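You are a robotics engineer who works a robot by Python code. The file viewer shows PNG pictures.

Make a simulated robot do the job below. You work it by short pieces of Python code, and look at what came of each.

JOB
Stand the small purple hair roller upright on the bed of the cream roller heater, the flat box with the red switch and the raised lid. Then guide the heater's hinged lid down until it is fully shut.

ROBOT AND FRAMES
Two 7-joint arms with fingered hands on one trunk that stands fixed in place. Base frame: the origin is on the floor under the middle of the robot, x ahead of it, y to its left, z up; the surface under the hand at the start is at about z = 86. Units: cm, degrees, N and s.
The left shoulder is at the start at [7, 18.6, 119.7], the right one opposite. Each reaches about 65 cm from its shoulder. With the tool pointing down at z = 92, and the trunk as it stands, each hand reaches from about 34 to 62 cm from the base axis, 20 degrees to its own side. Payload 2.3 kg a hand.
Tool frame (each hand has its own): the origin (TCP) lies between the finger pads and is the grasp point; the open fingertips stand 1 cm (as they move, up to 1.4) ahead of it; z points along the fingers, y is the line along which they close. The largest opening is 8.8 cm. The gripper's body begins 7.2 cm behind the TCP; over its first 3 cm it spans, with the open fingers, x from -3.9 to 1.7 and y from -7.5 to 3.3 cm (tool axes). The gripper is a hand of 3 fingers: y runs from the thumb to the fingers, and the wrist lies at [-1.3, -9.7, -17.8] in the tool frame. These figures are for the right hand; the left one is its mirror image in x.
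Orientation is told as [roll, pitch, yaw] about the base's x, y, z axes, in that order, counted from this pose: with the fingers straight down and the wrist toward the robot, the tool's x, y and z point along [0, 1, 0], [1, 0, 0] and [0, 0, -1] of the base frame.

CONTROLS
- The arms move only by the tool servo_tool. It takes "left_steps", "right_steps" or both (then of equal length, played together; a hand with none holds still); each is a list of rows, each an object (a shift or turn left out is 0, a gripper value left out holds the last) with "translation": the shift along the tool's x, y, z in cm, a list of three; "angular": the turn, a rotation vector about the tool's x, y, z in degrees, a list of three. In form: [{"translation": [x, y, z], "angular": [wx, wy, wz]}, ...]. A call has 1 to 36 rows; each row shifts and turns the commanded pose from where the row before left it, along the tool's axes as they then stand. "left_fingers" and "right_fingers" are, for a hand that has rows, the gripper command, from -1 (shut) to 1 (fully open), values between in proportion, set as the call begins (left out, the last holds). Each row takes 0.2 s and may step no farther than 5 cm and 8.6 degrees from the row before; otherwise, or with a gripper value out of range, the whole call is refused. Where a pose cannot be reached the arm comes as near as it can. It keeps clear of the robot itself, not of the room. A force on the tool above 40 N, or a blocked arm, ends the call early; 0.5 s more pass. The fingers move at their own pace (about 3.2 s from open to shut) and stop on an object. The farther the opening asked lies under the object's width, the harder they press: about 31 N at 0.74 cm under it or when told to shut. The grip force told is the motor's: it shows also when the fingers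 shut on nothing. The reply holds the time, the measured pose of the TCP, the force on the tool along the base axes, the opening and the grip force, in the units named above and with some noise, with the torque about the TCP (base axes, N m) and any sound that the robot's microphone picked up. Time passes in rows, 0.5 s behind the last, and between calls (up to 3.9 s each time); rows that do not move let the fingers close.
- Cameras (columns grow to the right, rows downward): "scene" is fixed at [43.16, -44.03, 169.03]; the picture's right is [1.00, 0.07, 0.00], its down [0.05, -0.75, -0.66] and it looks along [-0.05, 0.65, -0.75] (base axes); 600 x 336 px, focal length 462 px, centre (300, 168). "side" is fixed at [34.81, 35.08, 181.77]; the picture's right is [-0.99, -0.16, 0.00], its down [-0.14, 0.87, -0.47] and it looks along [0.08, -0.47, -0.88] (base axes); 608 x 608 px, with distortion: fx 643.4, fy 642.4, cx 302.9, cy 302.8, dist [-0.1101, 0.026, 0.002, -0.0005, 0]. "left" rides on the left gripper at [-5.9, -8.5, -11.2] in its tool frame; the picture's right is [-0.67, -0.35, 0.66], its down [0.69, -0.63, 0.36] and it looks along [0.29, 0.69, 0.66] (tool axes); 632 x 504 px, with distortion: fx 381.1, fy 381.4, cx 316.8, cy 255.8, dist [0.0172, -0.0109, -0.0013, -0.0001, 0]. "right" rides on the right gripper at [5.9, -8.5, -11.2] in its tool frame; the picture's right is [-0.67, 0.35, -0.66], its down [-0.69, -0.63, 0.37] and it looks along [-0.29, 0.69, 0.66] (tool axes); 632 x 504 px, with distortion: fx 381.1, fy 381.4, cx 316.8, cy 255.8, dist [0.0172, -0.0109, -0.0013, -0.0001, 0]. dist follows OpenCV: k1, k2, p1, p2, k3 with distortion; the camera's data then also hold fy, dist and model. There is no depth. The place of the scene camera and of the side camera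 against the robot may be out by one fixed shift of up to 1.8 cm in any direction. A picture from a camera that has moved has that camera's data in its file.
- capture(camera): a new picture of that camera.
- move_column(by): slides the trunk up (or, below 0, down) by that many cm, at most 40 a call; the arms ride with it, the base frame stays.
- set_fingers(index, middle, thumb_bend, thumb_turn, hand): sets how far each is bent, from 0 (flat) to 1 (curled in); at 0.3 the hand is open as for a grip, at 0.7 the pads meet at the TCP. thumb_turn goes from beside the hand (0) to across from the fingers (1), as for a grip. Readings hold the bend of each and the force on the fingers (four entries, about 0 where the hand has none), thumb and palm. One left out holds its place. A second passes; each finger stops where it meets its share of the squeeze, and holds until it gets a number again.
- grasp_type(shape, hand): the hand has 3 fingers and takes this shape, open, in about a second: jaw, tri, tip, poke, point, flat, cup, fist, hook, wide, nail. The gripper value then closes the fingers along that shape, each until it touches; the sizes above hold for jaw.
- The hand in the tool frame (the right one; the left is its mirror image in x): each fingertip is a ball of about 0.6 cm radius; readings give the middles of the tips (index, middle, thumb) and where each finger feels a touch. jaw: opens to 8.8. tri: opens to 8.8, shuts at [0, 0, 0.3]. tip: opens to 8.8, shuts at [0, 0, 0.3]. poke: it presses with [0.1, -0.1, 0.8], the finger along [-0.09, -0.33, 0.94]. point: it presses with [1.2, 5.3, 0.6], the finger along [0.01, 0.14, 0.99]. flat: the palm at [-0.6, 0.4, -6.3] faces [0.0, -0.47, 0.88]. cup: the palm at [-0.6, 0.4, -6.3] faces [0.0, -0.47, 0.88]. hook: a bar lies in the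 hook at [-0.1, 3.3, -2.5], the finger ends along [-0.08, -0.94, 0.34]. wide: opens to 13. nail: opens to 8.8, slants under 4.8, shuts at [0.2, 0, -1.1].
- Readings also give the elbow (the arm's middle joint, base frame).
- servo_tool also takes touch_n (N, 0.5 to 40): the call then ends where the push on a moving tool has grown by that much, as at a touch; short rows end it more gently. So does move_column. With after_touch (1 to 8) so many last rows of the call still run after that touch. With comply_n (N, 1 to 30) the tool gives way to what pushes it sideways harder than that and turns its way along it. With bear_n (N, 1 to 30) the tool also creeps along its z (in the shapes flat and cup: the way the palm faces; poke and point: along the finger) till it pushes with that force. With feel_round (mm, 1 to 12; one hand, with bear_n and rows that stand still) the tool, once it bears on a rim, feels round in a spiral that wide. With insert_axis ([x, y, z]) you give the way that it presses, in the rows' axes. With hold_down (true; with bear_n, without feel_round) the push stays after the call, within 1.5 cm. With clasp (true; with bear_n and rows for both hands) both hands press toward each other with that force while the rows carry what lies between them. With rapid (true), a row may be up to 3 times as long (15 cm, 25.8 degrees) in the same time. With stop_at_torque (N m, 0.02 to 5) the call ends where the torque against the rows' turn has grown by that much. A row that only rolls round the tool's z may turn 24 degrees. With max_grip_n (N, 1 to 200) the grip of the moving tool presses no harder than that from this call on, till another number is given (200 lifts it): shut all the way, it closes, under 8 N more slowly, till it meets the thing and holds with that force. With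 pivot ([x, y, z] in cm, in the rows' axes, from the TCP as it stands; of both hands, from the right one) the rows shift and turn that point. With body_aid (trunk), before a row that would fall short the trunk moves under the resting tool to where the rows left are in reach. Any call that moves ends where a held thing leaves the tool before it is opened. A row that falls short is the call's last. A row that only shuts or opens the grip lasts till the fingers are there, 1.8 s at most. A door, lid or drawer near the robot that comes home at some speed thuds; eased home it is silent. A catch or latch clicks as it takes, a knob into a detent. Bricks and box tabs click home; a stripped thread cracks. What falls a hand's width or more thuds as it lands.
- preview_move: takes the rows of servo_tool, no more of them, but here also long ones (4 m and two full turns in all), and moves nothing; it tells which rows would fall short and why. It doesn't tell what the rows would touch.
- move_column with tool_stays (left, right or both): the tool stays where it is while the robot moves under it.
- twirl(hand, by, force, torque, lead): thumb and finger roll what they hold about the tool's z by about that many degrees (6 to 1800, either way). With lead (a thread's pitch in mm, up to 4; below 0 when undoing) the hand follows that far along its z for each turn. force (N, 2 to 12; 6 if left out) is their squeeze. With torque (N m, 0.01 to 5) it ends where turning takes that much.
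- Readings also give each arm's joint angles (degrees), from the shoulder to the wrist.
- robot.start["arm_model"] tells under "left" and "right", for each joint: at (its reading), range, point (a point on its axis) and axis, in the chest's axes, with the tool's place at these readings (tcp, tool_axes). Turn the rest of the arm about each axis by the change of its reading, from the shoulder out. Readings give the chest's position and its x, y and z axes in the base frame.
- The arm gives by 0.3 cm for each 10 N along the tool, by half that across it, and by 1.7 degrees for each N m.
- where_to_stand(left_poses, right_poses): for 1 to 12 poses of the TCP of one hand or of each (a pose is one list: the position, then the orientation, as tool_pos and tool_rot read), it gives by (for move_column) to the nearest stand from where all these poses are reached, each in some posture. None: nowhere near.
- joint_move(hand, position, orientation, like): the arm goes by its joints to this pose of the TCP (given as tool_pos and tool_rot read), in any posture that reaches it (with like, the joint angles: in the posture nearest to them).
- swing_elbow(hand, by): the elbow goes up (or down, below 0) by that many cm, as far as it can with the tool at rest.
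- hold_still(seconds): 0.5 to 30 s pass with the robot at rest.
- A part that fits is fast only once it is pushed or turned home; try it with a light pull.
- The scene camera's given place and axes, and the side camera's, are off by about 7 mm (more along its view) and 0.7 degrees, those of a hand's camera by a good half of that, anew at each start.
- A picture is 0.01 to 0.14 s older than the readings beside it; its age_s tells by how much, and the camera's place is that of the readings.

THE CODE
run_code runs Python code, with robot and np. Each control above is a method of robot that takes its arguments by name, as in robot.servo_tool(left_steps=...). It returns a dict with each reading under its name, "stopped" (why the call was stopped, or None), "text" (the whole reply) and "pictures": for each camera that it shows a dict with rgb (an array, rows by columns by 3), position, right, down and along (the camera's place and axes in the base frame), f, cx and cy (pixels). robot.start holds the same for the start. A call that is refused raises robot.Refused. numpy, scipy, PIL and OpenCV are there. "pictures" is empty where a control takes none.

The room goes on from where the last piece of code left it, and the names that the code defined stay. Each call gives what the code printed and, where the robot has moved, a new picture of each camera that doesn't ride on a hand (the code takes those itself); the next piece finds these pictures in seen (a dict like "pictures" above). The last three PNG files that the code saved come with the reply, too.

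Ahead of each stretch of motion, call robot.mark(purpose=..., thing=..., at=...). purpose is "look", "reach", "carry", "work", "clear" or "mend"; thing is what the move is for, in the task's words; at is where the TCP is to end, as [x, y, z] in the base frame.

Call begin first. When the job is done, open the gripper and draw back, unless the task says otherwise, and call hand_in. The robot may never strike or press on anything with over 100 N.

Request:
begin()

```text
The code runs in /workdir/runs/start0.
time_s: 0.0
left_tool_pos: [38.43, 24.42, 120.74]
left_tool_rot: [-0.1, 0.0, 0.0]
left_force: [-0.8, 0.8, -0.7]
left_moment: [-0.04, 0.02, 0.01]
left_gripper_width: 8.75
left_finger_force: 0.0
left_shape: jaw
left_bend: [0.3, 0.3, 0.3, 0.97]
left_finger forces: [0.1, 0.1, 0.0, 0.1, 0.1, 0.1]
left_fingertips: [[-0.48, 4.88, 0.33], [0.89, 5.01, 0.26], [-0.02, -5.06, 0.12]]
left_joint angles: [163.2, 59.7, 49.6, 108.8, 104.1, 77.0, -138.8]
left_elbow: [12.22, 37.63, 131.71]
right_tool_pos: [37.46, -11.56, 129.81]
right_tool_rot: [0.0, 0.2, 0.1]
right_force: [0.4, 0.1, 0.0]
right_moment: [0.02, 0.02, -0.02]
right_gripper_width: 8.76
right_finger_force: 0.0
right_shape: jaw
right_bend: [0.3, 0.3, 0.3, 0.97]
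right_finger forces: [0.0, 0.1, 0.0, 0.1, 0.1, 0.0]
right_fingertips: [[0.45, 4.91, 0.21], [-0.97, 4.96, 0.27], [-0.05, -5.0, 0.12]]
right_joint angles: [160.6, 29.3, 64.9, 87.3, 119.2, 85.0, -129.8]
right_elbow: [14.99, -27.81, 139.08]
trunk travel left (down, up): [-75.5, 8.5]
chest position: [0.42, 0.1, 119.63]
chest axes: [[1.0, 0.0, -0.0035], [0.0, 1.0, -0.0011], [0.0035, 0.0011, 1.0]]
at 0 s; pictures: scene, side
```

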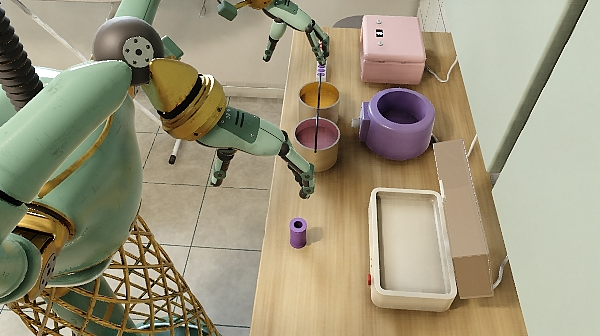

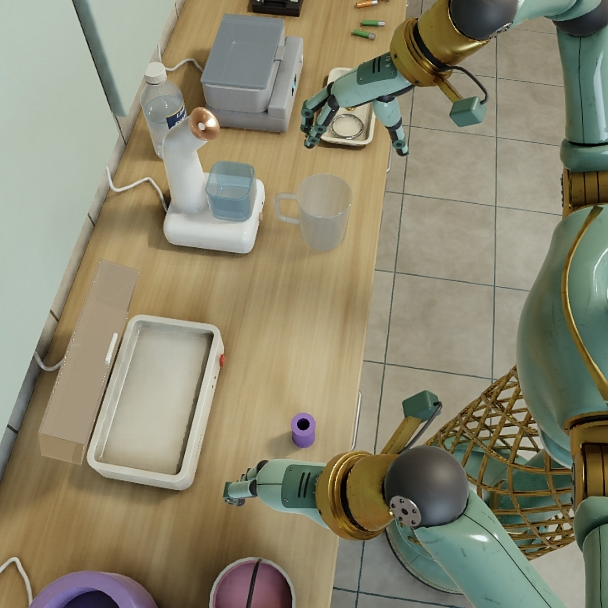

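```python
from PIL import Image
import cv2, json
print(robot.start.keys())
print(robot.start['arm_model'])
P={}
for c in ['scene','side','left','right']:
    r=robot.capture(camera=c)
    p=r['pictures'][c]; P[c]=p
    print(c,{k:v for k,v in p.items() if k!='rgb'})
def crop(p,box,s,name):
    im=Image.fromarray(p['rgb']).crop(box)
    im=im.resize((im.width*s,im.height*s),Image.BICUBIC); im.save(name)
crop(P['scene'],(270,120,530,330),5,'a.png')
crop(P['side'],(20,240,340,510),4,'b.png')
Image.fromarray(np.hstack([P['left']['rgb'],P['right']['rgb']])).save('c.png')
```

```text
dict_keys(['stopped', 'text', 'time_s', 'left_tool_pos', 'left_tool_rot', 'left_force', 'left_moment', 'left_gripper_width', 'left_finger_force', 'left_shape', 'left_bend', 'left_finger forces', 'left_fingertips', 'left_joint angles', 'left_elbow', 'right_tool_pos', 'right_tool_rot', 'right_force', 'right_moment', 'right_gripper_width', 'right_finger_force', 'right_shape', 'right_bend', 'right_finger forces', 'right_fingertips', 'right_joint angles', 'right_elbow', 'trunk travel left (down, up)', 'chest position', 'chest axes', 'pictures', 'arm_model'])
{'left': {'at': [163.2, 59.73, 49.62, 108.77, 104.07, 77.01, -138.81], 'range': [[-66.0, 170.0], [-23.0, 147.0], [-147.0, 147.0], [2.0, 144.0], [-164.0, 164.0], [-115.0, 115.0], [-172.0, 172.0]], 'point': [[6.59, 13.1, 0.01], [6.59, 18.47, 0.01], [7.57, 24.39, 3.34], [11.74, 37.33, 12.11], [17.52, 34.59, 15.29], [27.85, 25.37, 19.11], [31.19, 25.38, 14.74]], 'axis': [[0.0, -1.0, -0.0011], [-0.9583, -0.0003, 0.2857], [-0.144, -0.8631, -0.484], [0.5702, 0.3274, -0.7534], [-0.7194, 0.6418, -0.2656], [0.5233, 0.7523, 0.4003], [-0.6067, -0.001, 0.7949]], 'slides': [False, False, False, False, False, False, False], 'tcp': [37.65, 24.13, 1.38], 'tool_axes':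 [[-0.0003, 1.0, 0.001], [1.0, 0.0003, 0.0062], [0.0062, 0.001, -1.0]]}, 'right': {'at': [160.56, 29.31, 64.87, 87.27, 119.21, 84.99, -129.8], 'range': [[-66.0, 170.0], [-23.0, 147.0], [-147.0, 147.0], [2.0, 144.0], [-164.0, 164.0], [-115.0, 115.0], [-172.0, 172.0]], 'point': [[6.59, -13.35, -0.02], [6.59, -18.72, -0.03], [8.56, -22.09, 5.62], [14.42, -28.12, 19.44], [18.81, -24.17, 23.46], [26.85, -13.18, 28.02], [30.18, -13.17, 23.65]], 'axis': [[0.0, -1.0, -0.0011], [0.9441, 0.0004, -0.3295], [0.2874, -0.4903, 0.8228], [-0.7863, 0.3698, 0.495], [0.5601, 0.765, 0.318], [-0.6115, 0.6407, -0.4643], [0.6057, 0.0015, -0.7957]], 'slides': [False, False, False, False, False, False, False], 'tcp': [36.62, -11.88, 10.29], 'tool_axes': [[-0.0003, 1.0, 0.0017], [1.0, 0.0003, 0.0048], [0.0048, 0.0017, -1.0]]}}
scene {'position': array([ 43.16, -44.03, 169.03]), 'right': array([0.9975, 0.0708, 0.    ]), 'down': array([ 0.0534, -0.7527, -0.6562]), 'along': array([-0.0465,  0.6546, -0.7546]), 'f': 461.6, 'cx': 300.0, 'cy': 168.0, 'age_s': 0.04}
side {'position': array([ 34.81,  35.08, 181.77]), 'right': array([-0.9873, -0.1591,  0.    ]), 'down': array([-0.1403,  0.8706, -0.4716]), 'along': array([ 0.0751, -0.4656, -0.8818]), 'f': 643.4, 'cx': 302.9, 'cy': 302.8, 'fy': 642.4, 'dist': array([-0.1101,  0.026 ,  0.002 , -0.0005,  0.    ]), 'model': 'radial', 'age_s': 0.042}
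left {'position': array([ 30.02,  18.54, 132.  ]), 'right': array([-0.3491, -0.6714, -0.6537]), 'down': array([-0.6301,  0.6845, -0.3666]), 'along': array([ 0.6936,  0.2839, -0.662 ]), 'f': 381.1, 'cx': 316.8, 'cy': 255.8, 'fy': 381.4, 'dist': array([ 0.0172, -0.0109, -0.0013, -0.0001,  0.    ]), 'model': 'radial', 'age_s': 0.047}
right {'position': array([ 28.92,  -5.77, 141.04]), 'right': array([ 0.3496, -0.6694,  0.6554]), 'down': array([-0.6298, -0.6859, -0.3645]), 'along': array([ 0.6935, -0.2853, -0.6614]), 'f': 381.1, 'cx': 316.8, 'cy': 255.8, 'fy': 381.4, 'dist': array([ 0.0172, -0.0109, -0.0013, -0.0001,  0.    ]), 'model': 'radial', 'age_s': 0.033}
at 0 s; pictures: a.png, b.png, c.png
```

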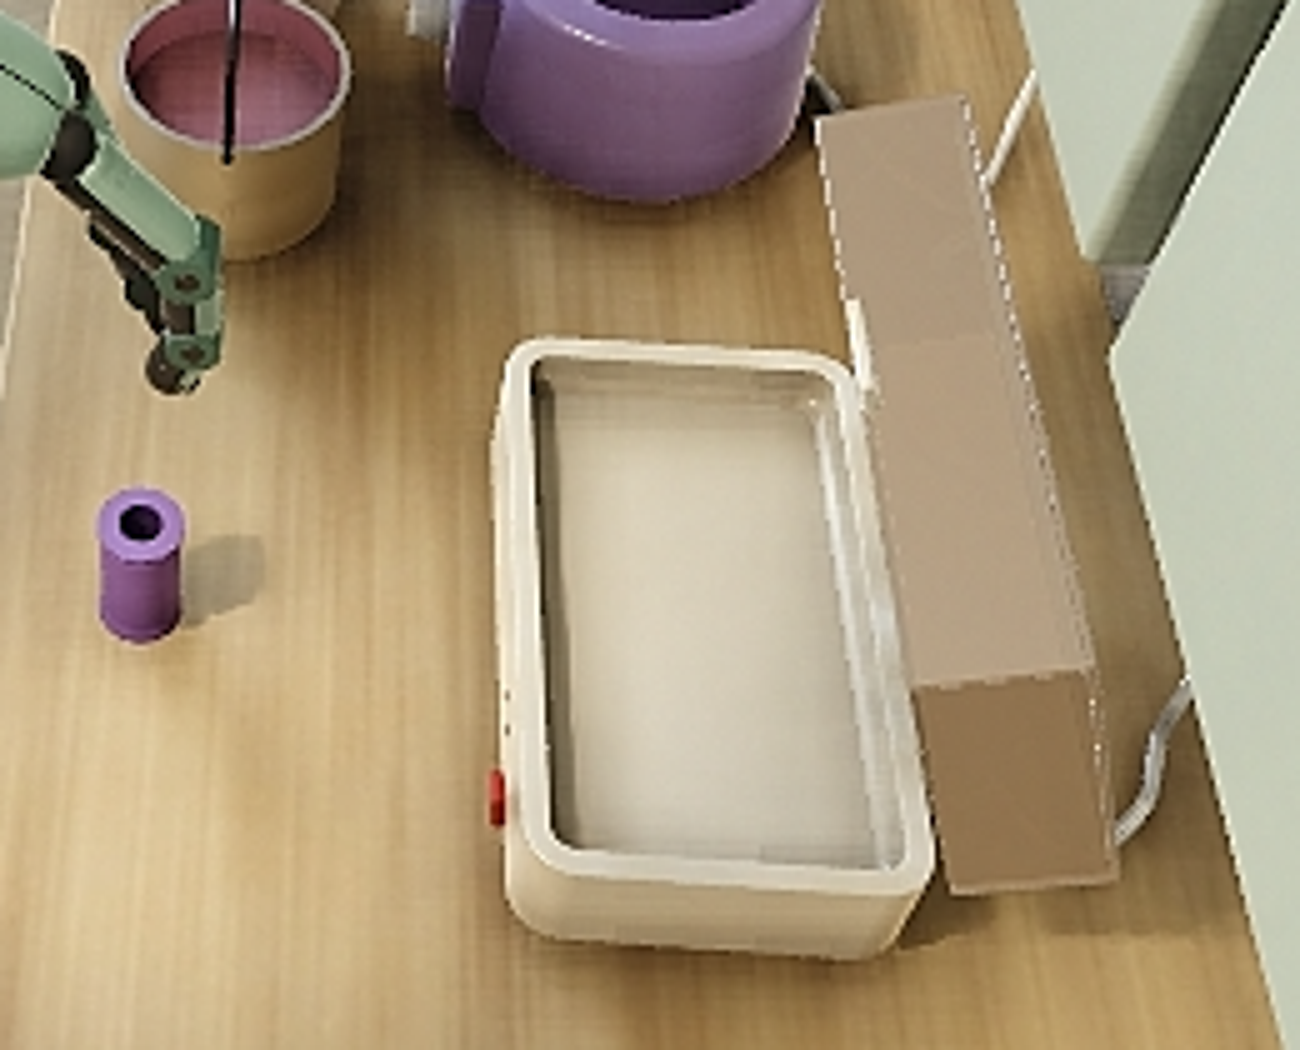

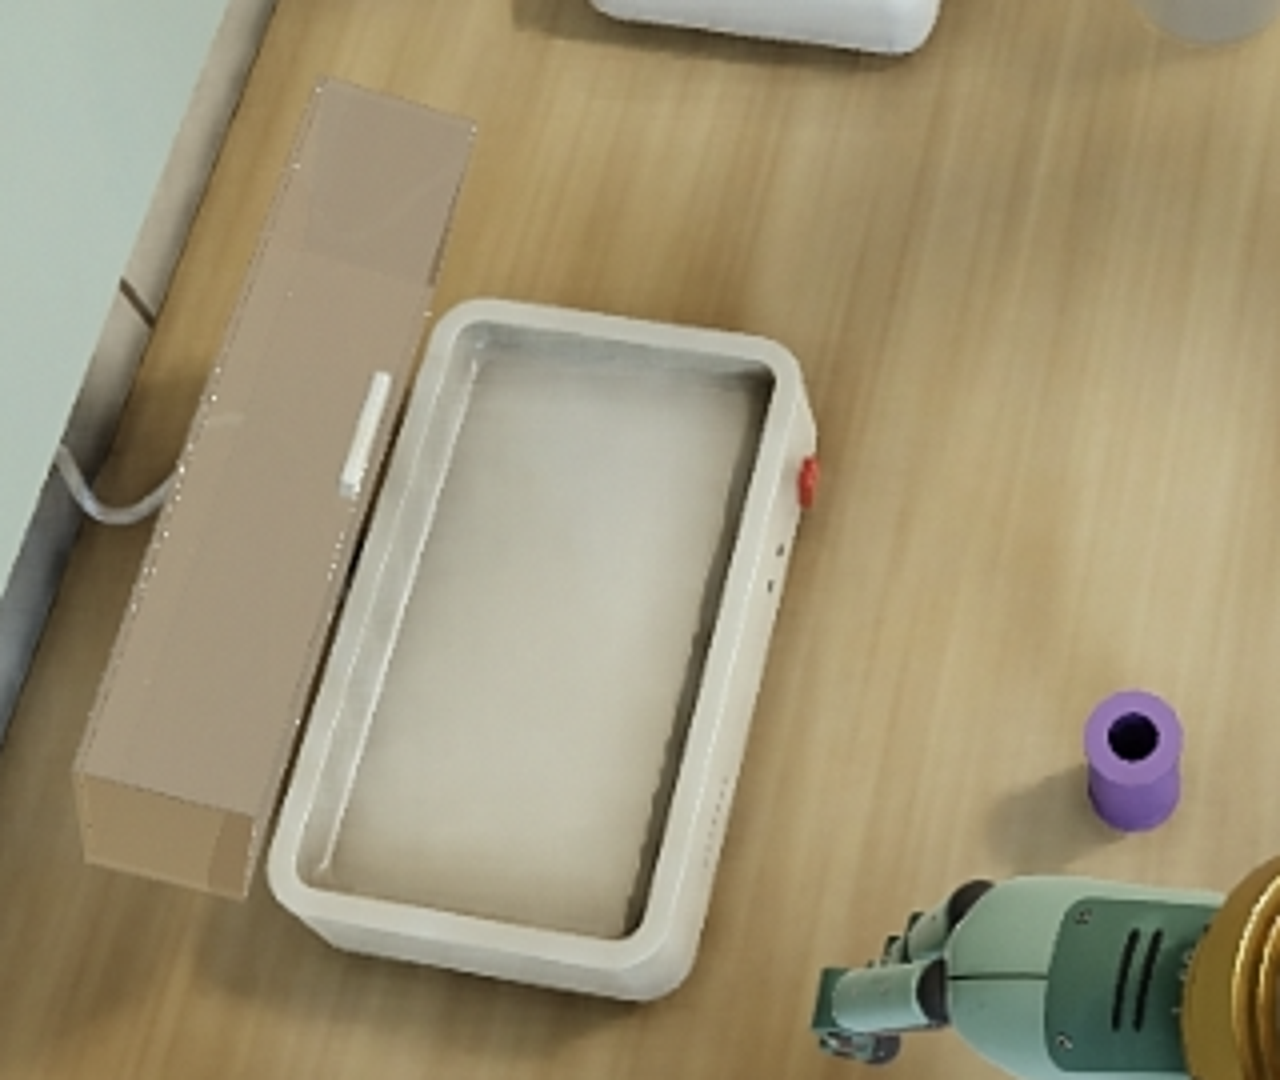

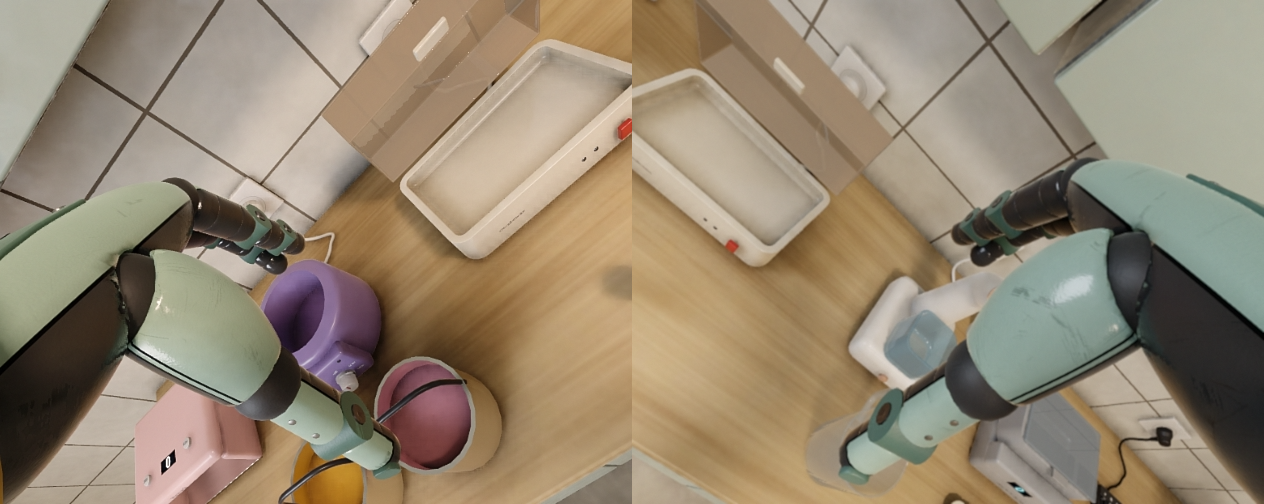

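```python
crop(P['left'],(300,0,632,280),4,'a.png')
crop(P['right'],(0,0,300,280),4,'b.png')
crop(P['side'],(0,0,608,608),2,'c.png')
```

```text
at 0 s; pictures: a.png, b.png, c.png
```

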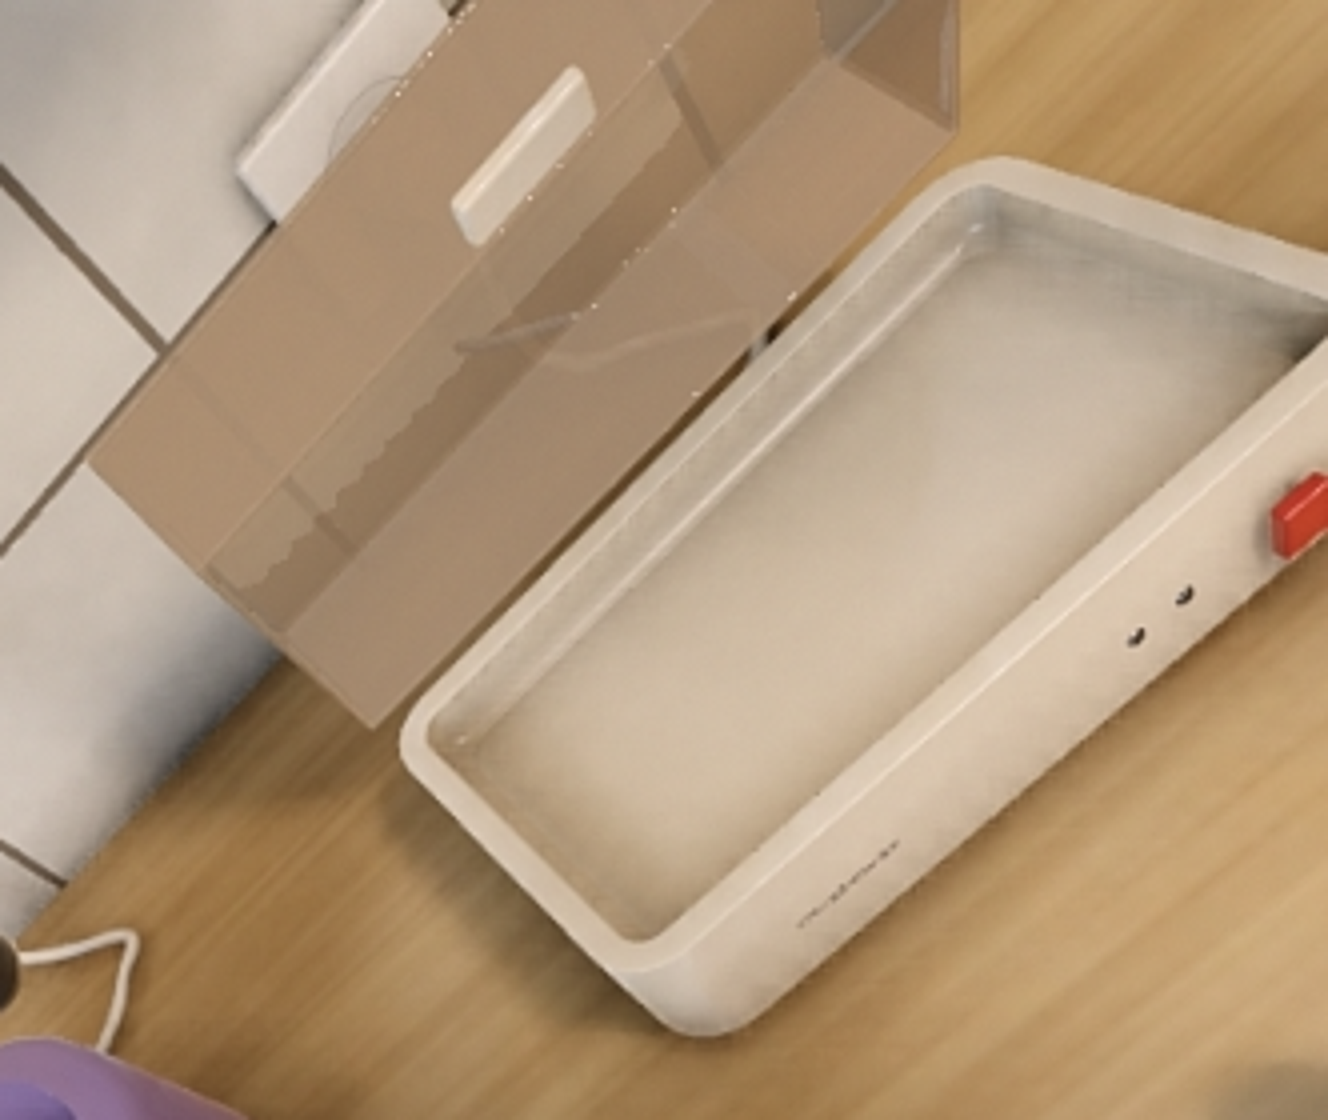

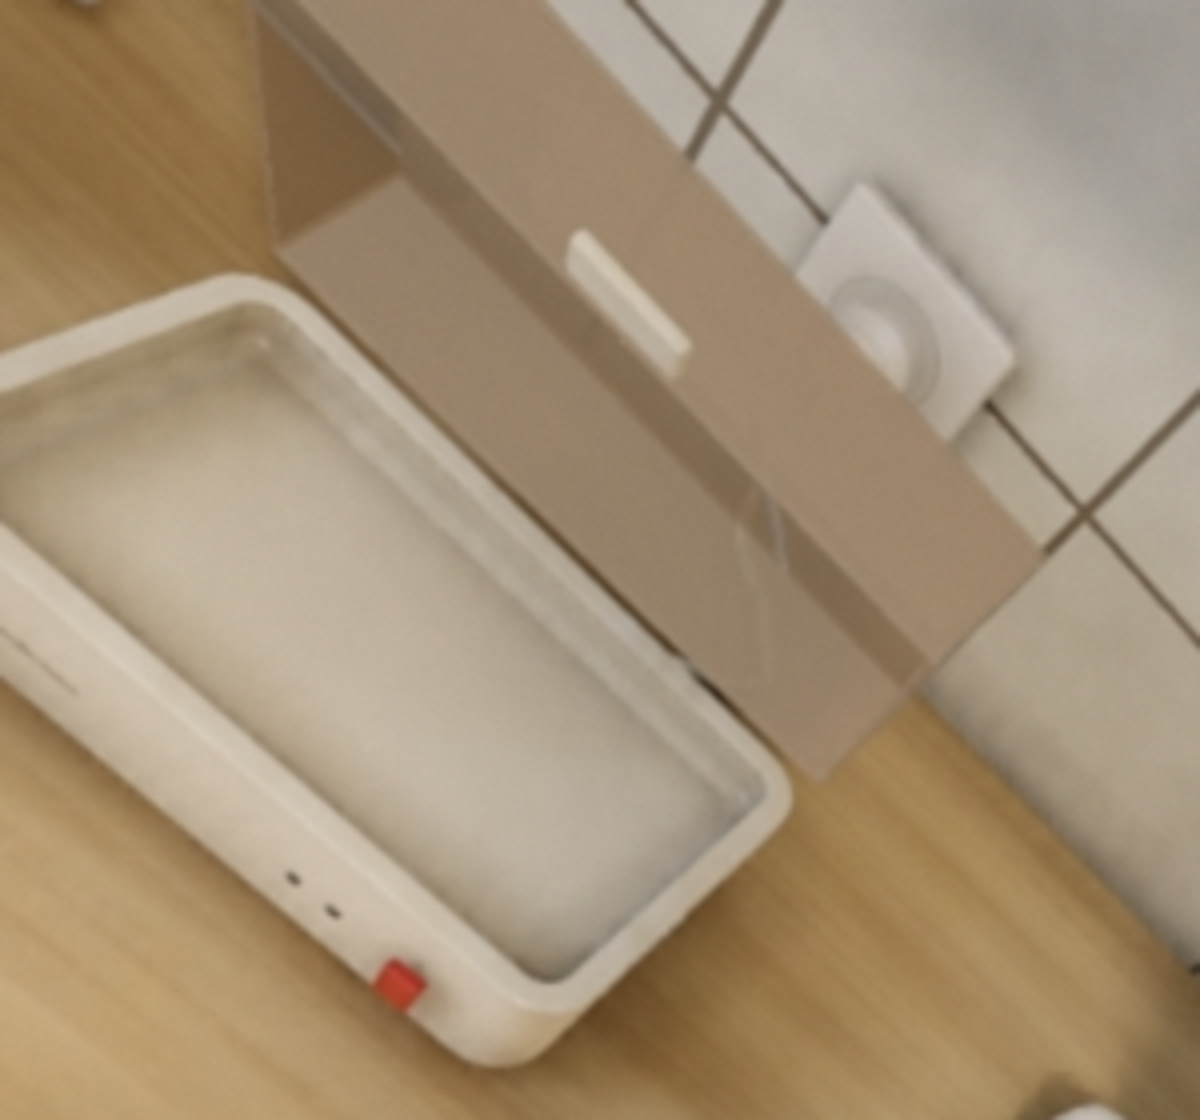

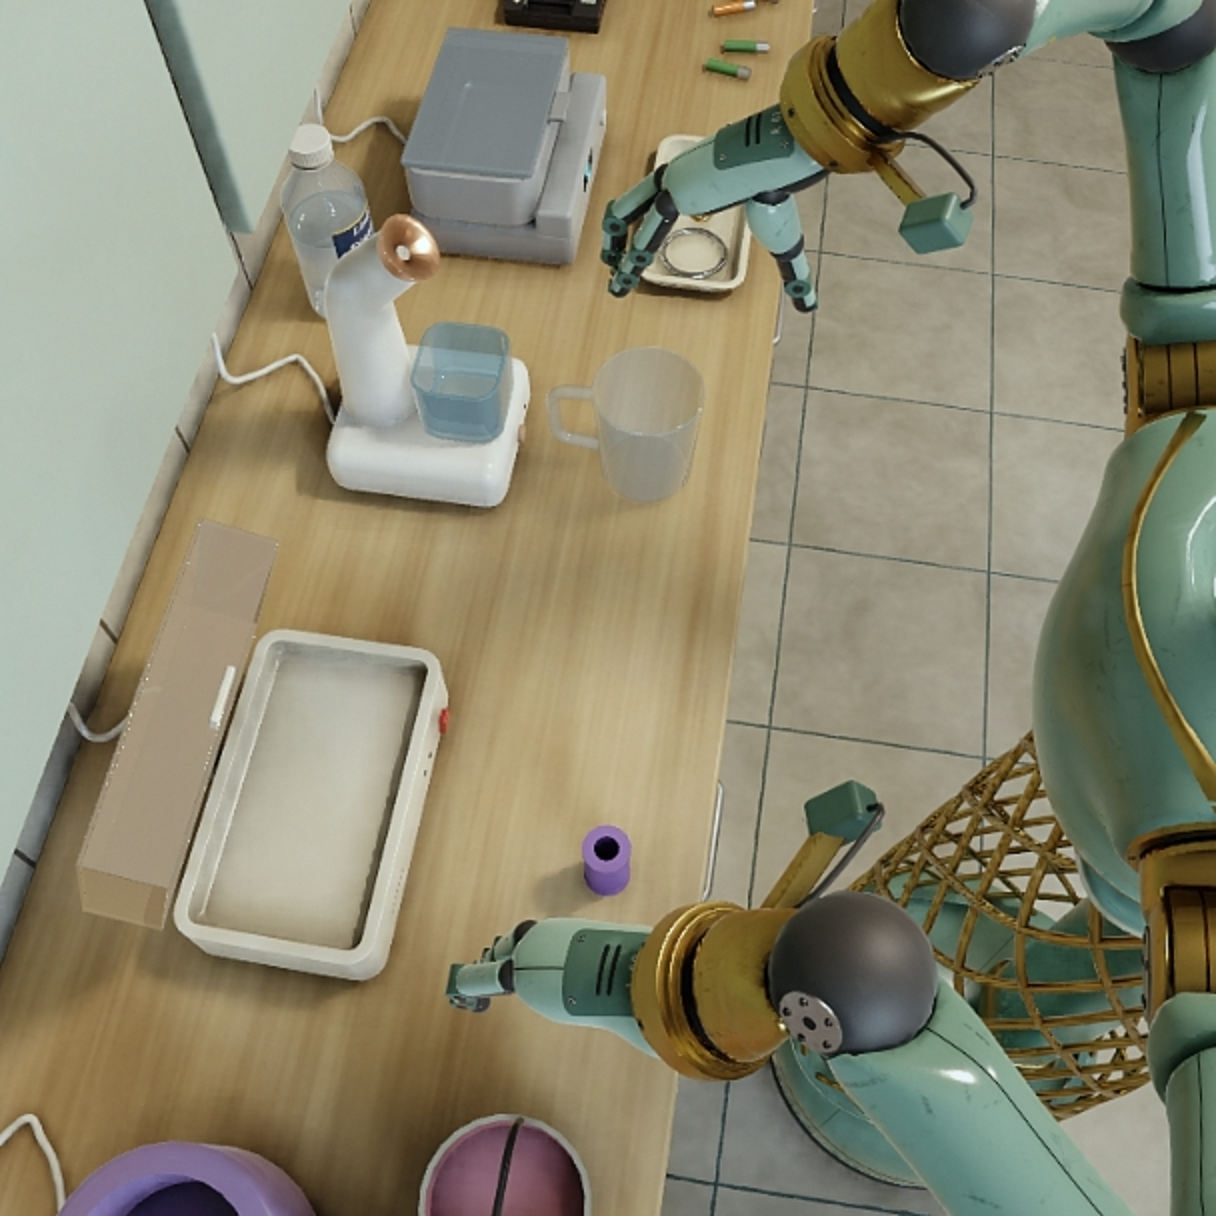

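```python
from scipy.spatial.transform import Rotation as Rot
from scipy.optimize import least_squares
def camR(p): return np.array([p['right'],p['down'],p['along']])
def proj(p,X,d=None):
    X=np.atleast_2d(np.array(X,float)); R=camR(p); c=np.array(p['position'],float)
    Q=(X-c)@R.T
    if d is not None: Q=Rot.from_rotvec(np.radians(d[3:])).apply(Q-d[:3])
    x=Q[:,0]/Q[:,2]; y=Q[:,1]/Q[:,2]
    if 'dist' in p:
        k1,k2,p1,p2,k3=p['dist']; r2=x*x+y*y; g=1+k1*r2+k2*r2**2+k3*r2**3
        x,y=x*g+2*p1*x*y+p2*(r2+2*x*x), y*g+p1*(r2+2*y*y)+2*p2*x*y
    return np.c_[p['f']*x+p['cx'],p.get('fy',p['f'])*y+p['cy']]
CR={'scene':(270,120,5),'side':(20,240,4),'left':(300,0,4),'right':(0,0,4)}
def px(c,q): x0,y0,s=CR[c]; return np.array([x0+q[0]/s,y0+q[1]/s])
obs={'A':dict(scene=(817,120),side=(252,815),left=(203,570)),
'B':dict(scene=(966,94),side=(76,768),left=(88,460)),
'C':dict(scene=(916,686),side=(476,123),right=(932,665)),
'D':dict(scene=(1092,668),side=(325,76),right=(1046,552)),
'E':dict(scene=(951,893),left=(957,132),right=(820,783)),
'F':dict(side=(247,898),left=(373,728),right=(277,250)),
'T1':dict(scene=(852,302),side=(349,488),left=(457,205),right=(578,234)),
'T2':dict(scene=(866,378),side=(382,375),left=(575,70),right=(688,345)),
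'L1':dict(scene=(507,728),side=(780,550),left=(1185,596),right=(333,911)),
'L2':dict(scene=(508,695),side=(771,586),left=(1136,637),right=(293,878)),
'Rt':dict(scene=(141,523),side=(1133,737))}
names=list(obs); cams=['scene','side','left','right']
def res(v,free=True):
    D=v[:24].reshape(4,6); X=v[24:].reshape(-1,3); out=[]
    for i,n in enumerate(names):
        for c,q in obs[n].items():
            out+=list((proj(P[c],X[i],D[cams.index(c)])[0]-px(c,q))/0.6)
    sg=np.array([[1,1,1.2,.5,.5,.5]]*2+[[.25,.25,.3,.3,.3,.3]]*2)*(1 if free else 1e-3)
    return np.r_[out,(D/sg).ravel()]
v0=np.r_[np.zeros(24),np.tile([60,5,95],len(names))]
for free in (False,True):
    s=least_squares(res,v0,args=(free,)); print(free,s.cost)
    for n,x in zip(names,s.x[24:].reshape(-1,3)): print(n,x.round(2))
DC=dict(zip(cams,s.x[:24].reshape(4,6))); XP=dict(zip(names,s.x[24:].reshape(-1,3)))
print({k:v.round(2) for k,v in DC.items()})
```

```text
False 1615.282587764934
A [ 64.22  18.97 106.99]
B [ 69.2   18.97 108.78]
C [ 64.26  -5.42 107.1 ]
D [ 69.1   -5.43 109.19]
E [69.92 -5.05 92.95]
F [68.23 19.09 95.3 ]
T1 [ 63.92   9.13 109.04]
T2 [ 64.     5.46 109.05]
L1 [54.52  2.35 90.07]
L2 [54.5   3.82 90.15]
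Rt [39.19  7.46 92.53]
True 17.846478567658586
A [ 65.05  19.39 106.89]
B [ 70.06  19.41 108.79]
C [ 65.03  -5.03 106.84]
D [ 69.92  -5.   108.96]
E [69.82 -5.03 93.39]
F [69.74 19.41 93.55]
T1 [ 64.62   9.15 108.7 ]
T2 [ 64.57   5.44 108.86]
L1 [54.83  2.35 89.83]
L2 [54.85  3.83 89.83]
Rt [40.13  8.49 93.33]
{'scene': array([ 0.53, -1.2 ,  0.  , -0.03, -0.3 ,  0.16]), 'side': array([-0.33,  0.05, -0.21,  0.31,  0.46, -0.04]), 'left': array([-0.1 ,  0.07, -0.33, -0.1 , -0.05, -0.17]), 'right': array([-0.04,  0.1 ,  0.4 ,  0.19, -0.02,  0.23])}
at 0 s; pictures: none, as the robot has not moved
```

```python
def ray(p,uv,d=None):
    K=np.array([[p['f'],0,p['cx']],[0,p.get('fy',p['f']),p['cy']],[0,0,1]])
    n=cv2.undistortPoints(np.array([[uv]],float),K,np.array(p.get('dist',np.zeros(5)),float))[0,0]
    v=np.r_[n,1.]; R=camR(p); c=np.array(p['position'],float)
    if d is not None:
        v=Rot.from_rotvec(np.radians(d[3:])).inv().apply(v); c=c+d[:3]@R
    v=v@R; return c,v/np.linalg.norm(v)
def onp(p,uv,val,ax=2,d=None):
    c,v=ray(p,uv,d); return c+v*(val-c[ax])/v[ax]
def oz(c,q,z,ax=2): return onp(P[c],px(c,q),z,ax,DC[c]).round(2)
for z in (91,92,93):
    print('z',z)
    print(' -y inner', oz('scene',(740,858),z),oz('side',(620,335),z),oz('left',(1150,233),z),oz('right',(670,893),z))
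    print(' +y inner', oz('scene',(680,364),z),oz('side',(470,913),z),oz('left',(520,843),z),oz('right',(110,350),z))
    print(' front inner', oz('scene',(539,600),z),oz('side',(709,650),z),oz('left',(1000,633),z),oz('right',(250,738),z))
    print(' back outer', oz('side',(350,590),z),oz('left',(680,441),z),oz('right',(540,530),z))
for z in (85,86,87):
    print('table z',z)
    print(' front bottom',oz('left',(1000,838),z),oz('right',(230,870),z),oz('side',(752,720),z))
    print(' -y bottom',oz('scene',(700,948),z),' +y bottom',oz('side',(490,975),z))
for z in (87,88,89,90,91):
    print('bed corner',z,oz('left',(462,740),z),oz('right',(263,343),z),oz('side',(325,868),z),oz('scene',(813,403),z),'|',oz('left',(975,229),z),oz('right',(742,797),z),oz('side',(481,345),z))
crop(P['scene'],(280,210,320,255),20,'a.png')
crop(P['side'],(283,405,323,455),20,'b.png')
```

```text
z 91
 -y inner [63.05 -3.04 91.  ] [62.92 -5.09 91.  ] [63.68 -5.35 91.  ] [63.12 -4.19 91.  ]
 +y inner [62.71 20.01 91.  ] [62.53 18.09 91.  ] [63.49 18.7  91.  ] [64.03 19.65 91.  ]
 front inner [56.12  7.56 91.  ] [56.35  7.04 91.  ] [57.07  5.79 91.  ] [56.84  7.64 91.  ]
 back outer [70.42  7.   91.  ] [71.41  5.62 91.  ] [71.23  8.5  91.  ]
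z 92
 -y inner [62.8  -3.55 92.  ] [62.61 -4.65 92.  ] [62.86 -4.77 92.  ] [62.44 -4.23 92.  ]
 +y inner [62.47 19.21 92.  ] [62.22 18.28 92.  ] [62.67 18.7  92.  ] [63.32 19.13 92.  ]
 front inner [55.96  6.92 92.  ] [56.11  7.35 92.  ] [56.41  6.1  92.  ] [56.28  7.37 92.  ]
 back outer [70.03  7.31 92.  ] [70.4   5.93 92.  ] [70.38  8.21 92.  ]
z 93
 -y inner [62.56 -4.06 93.  ] [62.3  -4.21 93.  ] [62.04 -4.19 93.  ] [61.75 -4.26 93.  ]
 +y inner [62.23 18.41 93.  ] [61.92 18.47 93.  ] [61.85 18.69 93.  ] [62.62 18.62 93.  ]
 front inner [55.81  6.27 93.  ] [55.88  7.66 93.  ] [55.75  6.41 93.  ] [55.72  7.09 93.  ]
 back outer [69.64  7.62 93.  ] [69.39  6.25 93.  ] [69.53  7.92 93.  ]
table z 85
 front bottom [55.63  8.88 85.  ] [55.97  6.1  85.  ] [55.41  7.71 85.  ]
 -y bottom [62.62 -3.87 85.  ]  +y bottom [62.95 19.11 85.  ]
table z 86
 front bottom [55.08  9.09 86.  ] [55.49  5.88 86.  ] [55.2   7.99 86.  ]
 -y bottom [62.4  -4.33 86.  ]  +y bottom [62.66 19.28 86.  ]
table z 87
 front bottom [54.54  9.29 87.  ] [55.01  5.67 87.  ] [54.99  8.28 87.  ]
 -y bottom [62.17 -4.79 87.  ]  +y bottom [62.38 19.44 87.  ]
bed corner 87 [72.45 17.49 87.  ] [71.73 20.07 87.  ] [69.65 16.65 87.  ] [69.47 21.42 87.  ] | [72.44 -6.07 87.  ] [71.82 -3.17 87.  ] [69.75 -5.5  87.  ]
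bed corner 88 [71.51 17.51 88.  ] [70.94 19.58 88.  ] [69.29 16.85 88.  ] [69.16 20.64 88.  ] | [71.49 -5.52 88.  ] [71.03 -3.23 88.  ] [69.39 -5.07 88.  ]
bed corner 89 [70.57 17.54 89.  ] [70.15 19.1  89.  ] [68.92 17.04 89.  ] [68.85 19.86 89.  ] | [70.55 -4.98 89.  ] [70.23 -3.28 89.  ] [69.02 -4.64 89.  ]
bed corner 90 [69.62 17.56 90.  ] [69.35 18.62 90.  ] [68.56 17.24 90.  ] [68.53 19.08 90.  ] | [69.61 -4.43 90.  ] [69.44 -3.33 90.  ] [68.66 -4.21 90.  ]
bed corner 91 [68.68 17.58 91.  ] [68.56 18.13 91.  ] [68.2  17.44 91.  ] [68.22 18.3  91.  ] | [68.67 -3.89 91.  ] [68.64 -3.38 91.  ] [68.29 -3.78 91.  ]
at 0 s; pictures: a.png, b.png
```

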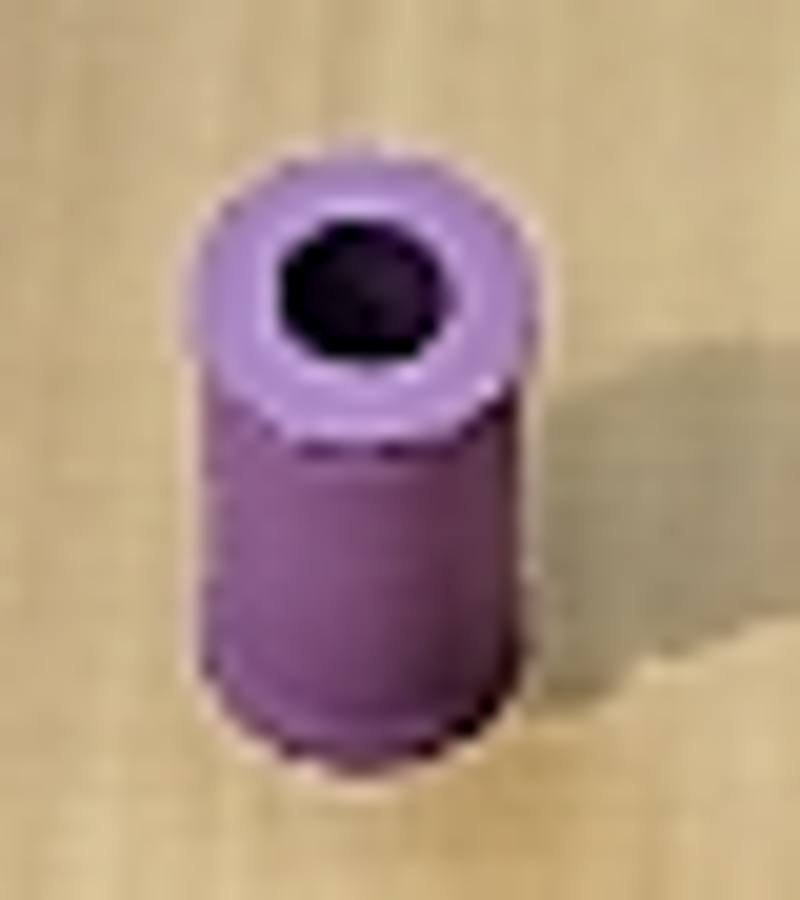

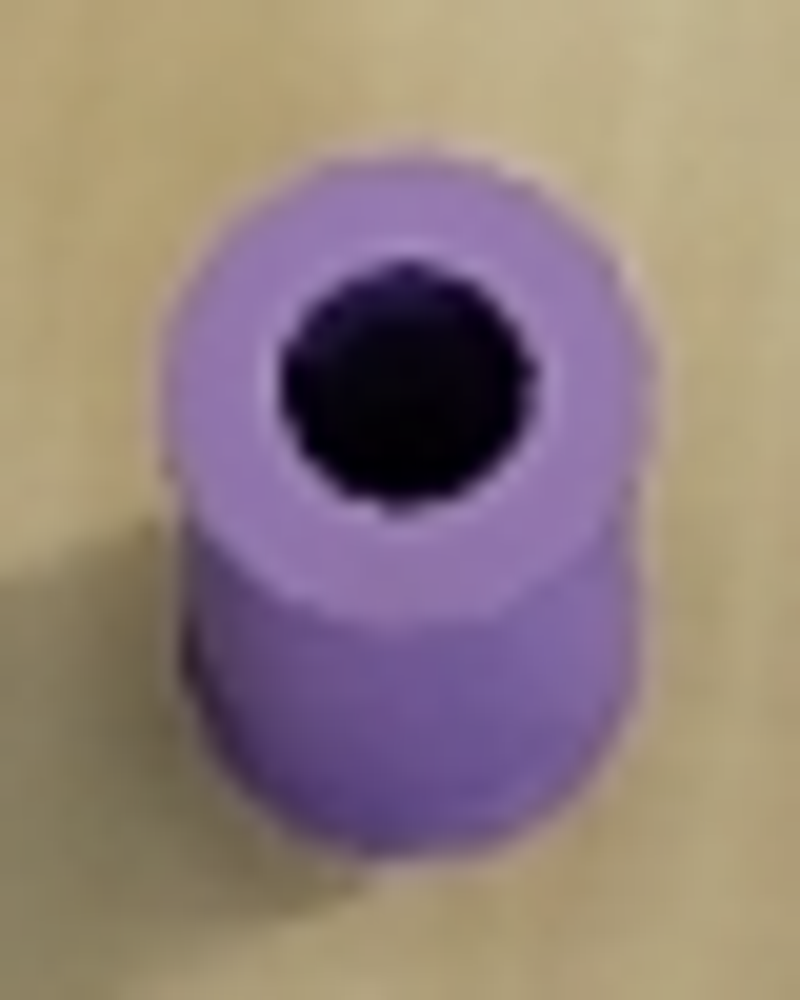

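```python
R0=np.array([[0,1,0],[1,0,0],[0,0,-1]],float).T
def RM(rpy): return Rot.from_euler('xyz',rpy,degrees=True).as_matrix()@R0
def RPY(R): return Rot.from_matrix(R@R0.T).as_euler('xyz',degrees=True)
def state(h='left',n=3):
    rs=[robot.capture(camera='scene') for _ in range(n)]
    return np.mean([r[h+'_tool_pos'] for r in rs],0),RM(np.mean([r[h+'_tool_rot'] for r in rs],0))
def rows_from(p,R,poses):
    out=[]
    for q,S in poses:
        out.append({'translation':[float(a) for a in R.T@(np.array(q)-p)],'angular':[float(a) for a in Rot.from_matrix(R.T@S).as_rotvec(degrees=True)]})
        p,R=np.array(q,float),S
    return out
def tri(L):
    A=np.zeros((3,3));b=np.zeros(3)
    for c,v in L: M=np.eye(3)-np.outer(v,v);A+=M;b+=M@c
    X=np.linalg.solve(A,b); return X.round(2),[round(float(np.linalg.norm(np.cross(X-c,v))),2) for c,v in L]
print('top',tri([ray(P['scene'],(280+364/20,210+293/20),DC['scene']),ray(P['side'],(283+407/20,405+386/20),DC['side'])]))
print('bot',tri([ray(P['scene'],(280+362/20,210+632/20),DC['scene']),ray(P['side'],(283+410/20,405+640/20),DC['side'])]))
print('cab',tri([ray(P['scene'],(492.3,190),DC['scene']),ray(P['side'],(117,117),DC['side']),ray(P['right'],(423,80),DC['right'])]))
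for q in [(368,330),(352,460)]: print('edge',onp(P['side'],q,86.7,2,DC['side']))
p,R=state()
for ph in (0,8,14):
  for tgt in ([61,9,96],[60.5,12,96]):
    r=robot.preview_move(left_steps=rows_from(p,R,[([40.1,8.5,100],RM([0,-ph,0])),([40.1,8.5,91.3],RM([0,-ph,0])),([48,8.5,101],RM([0,-ph,0])),(tgt,RM([0,-ph,0]))]))
    print(ph,tgt,r['text'])
for ph in (20,28,35):
    print(ph,robot.where_to_stand(left_poses=[[64.9,7.2,108,0,-ph,0],[54.2,7.2,93.7,0,-60,0]])['text'])
```

```text
top (array([40.12,  8.49, 93.32]), [0.0, 0.0])
bot (array([40.13,  8.53, 86.99]), [0.01, 0.01])
cab (array([ 62.97, -10.69, 130.81]), [0.51, 0.54, 0.18])
edge [ 32.62082251 -10.93033576  86.7       ]
edge [32.44192751 10.78211037 86.7       ]
Traceback (most recent call last):
  File "code5", line 22, in <module>
    p,R=state()
        ~~~~~^^
  File "code5", line 7, in state
    return np.mean([r[h+'_tool_pos'] for r in rs],0),RM(np.mean([r[h+'_tool_rot'] for r in rs],0))
                    ~^^^^^^^^^^^^^^^
KeyError: 'left_tool_pos'
at 0 s; pictures: none, as the robot has not moved
```

```python
last=robot.start
def state(h='left'): return np.array(last[h+'_tool_pos'],float),RM(last[h+'_tool_rot'])
p,R=state()
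for ph in (0,8,14):
  for tgt in ([61,9,96],[60.5,12,96]):
    r=robot.preview_move(left_steps=rows_from(p,R,[([40.1,8.5,100],RM([0,-ph,0])),([40.1,8.5,91.3],RM([0,-ph,0])),([48,8.5,101],RM([0,-ph,0])),(tgt,RM([0,-ph,0]))]))
    print(ph,tgt,r['text'])
for ph in (20,28,35):
    print(ph,robot.where_to_stand(left_poses=[[64.9,7.2,108,0,-ph,0],[54.2,7.2,93.7,0,-60,0]])['text'])
print(r)
```

```text
0 [61, 9, 96] left hand would fall short: row 4 (row 4: the arm is stretched; short by 1.0 cm and 0.0 degrees; no clear posture reaches the last pose from here; it does with the tool turned by [0.0, -30.0, 0.0] degrees about the base axes; with body_aid the robot looks for a place from which the rows are in reach)
left fingertips at the last pose, as now bent (base frame): [[65.8, 8.4, 95.9], [65.9, 9.8, 95.8], [55.9, 8.9, 96.0]]
0 [60.5, 12, 96] every row is in reach
left fingertips at the last pose, as now bent (base frame): [[65.3, 11.4, 95.9], [65.4, 12.8, 95.8], [55.4, 11.9, 96.0]]
8 [61, 9, 96] every row is in reach
left fingertips at the last pose, as now bent (base frame): [[65.8, 8.4, 96.5], [65.9, 9.8, 96.5], [56.0, 8.9, 95.3]]
8 [60.5, 12, 96] every row is in reach
left fingertips at the last pose, as now bent (base frame): [[65.3, 11.4, 96.6], [65.4, 12.8, 96.5], [55.5, 11.9, 95.3]]
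14 [61, 9, 96] every row is in reach
left fingertips at the last pose, as now bent (base frame): [[65.7, 8.4, 97.1], [65.8, 9.8, 97.0], [56.1, 8.9, 94.8]]
14 [60.5, 12, 96] every row is in reach
left fingertips at the last pose, as now bent (base frame): [[65.2, 11.4, 97.1], [65.3, 12.8, 97.0], [55.6, 11.9, 94.8]]
20 by: None
28 by: None
35 by: -10.0
{'stopped': None, 'text': 'every row is in reach\nleft fingertips at the last pose, as now bent (base frame): [[65.2, 11.4, 97.1], [65.3, 12.8, 97.0], [55.6, 11.9, 94.8]]', 'every row is in reach': '', 'left fingertips at the last pose, as now bent (base frame)': [[65.2, 11.4, 97.1], [65.3, 12.8, 97.0], [55.6, 11.9, 94.8]], 'pictures': {}}
at 0 s; pictures: scene, side
```

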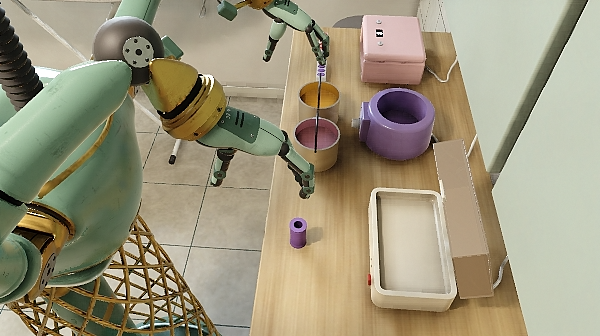

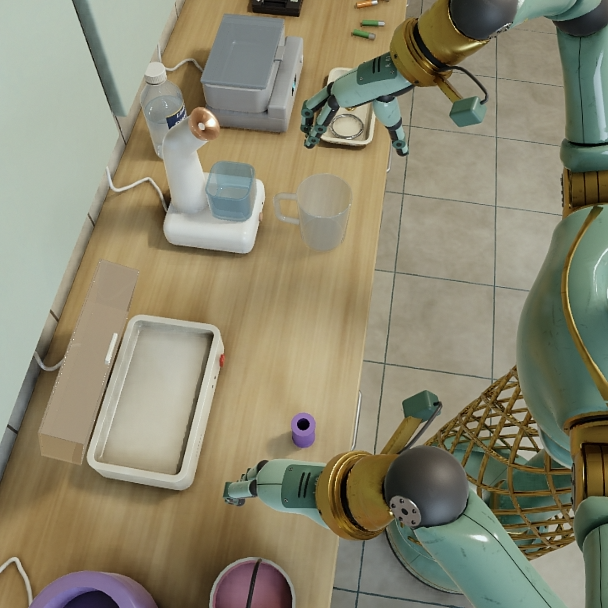

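```python
H=np.array([69.78,7.25,93.45])
def lidpt(th,r,n=0,y=7.25):
    t=np.radians(th); return np.array([H[0]-r*np.cos(t)+n*np.sin(t),y,H[2]+r*np.sin(t)+n*np.cos(t)])
for k in ['A','B','C','D','T1','T2']:
    d=XP[k]-H; t=np.radians(70.5); print(k,round(-d[0]*np.cos(t)+d[2]*np.sin(t),2),round(d[0]*np.sin(t)+d[2]*np.cos(t),2))
for ph0,ph1 in ((10,50),(20,50),(20,60),(30,60)):
    poses=[([55,9,108],RM([0,-10,0])),(lidpt(70.5,19),RM([0,-ph0,0]))]+[(lidpt(70.5*(1-s),15.4),RM([0,-(ph0+(ph1-ph0)*s),0])) for s in np.linspace(0,1,8)]
    print(ph0,ph1,robot.preview_move(left_steps=rows_from(p,R,poses))['text'])
for ph in (10,20,28,35): print('top',ph,robot.where_to_stand(left_poses=[[64.9,7.2,108,0,-ph,0]])['text'])
for ph in (40,50,55,60,65): print('end',ph,robot.where_to_stand(left_poses=[[54.2,7.2,93.7,0,-ph,0]])['text'])
```

```text
A 14.25 0.02
B 14.37 5.39
C 14.21 -0.01
D 14.58 5.31
T1 16.1 0.23
T2 16.26 0.24
10 50 left hand would fall short: row 2, 3 (row 2: the arm is stretched; short by 1.3 cm and 0.0 degrees; another posture of the arm reaches the last pose; with body_aid the robot looks for a place from which the rows are in reach)
left fingertips at the last pose, as now bent (base frame): [[57.6, 6.6, 97.1], [57.7, 8.0, 97.1], [51.1, 7.1, 89.6]]
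20 50 every row is in reach
left fingertips at the last pose, as now bent (base frame): [[57.6, 6.6, 97.1], [57.7, 8.0, 97.1], [51.2, 7.1, 89.6]]
20 60 every row is in reach
left fingertips at the last pose, as now bent (base frame): [[56.9, 6.6, 97.6], [57.1, 8.0, 97.7], [51.9, 7.1, 89.1]]
30 60 every row is in reach
left fingertips at the last pose, as now bent (base frame): [[56.9, 6.6, 97.6], [57.1, 8.0, 97.7], [51.9, 7.1, 89.1]]
top 10 by: None
top 20 by: None
top 28 by: None
top 35 by: 0.0
end 40 by: 0.0
end 50 by: -10.0
end 55 by: -10.0
end 60 by: -10.0
end 65 by: -10.0
at 0 s; pictures: scene, side
```

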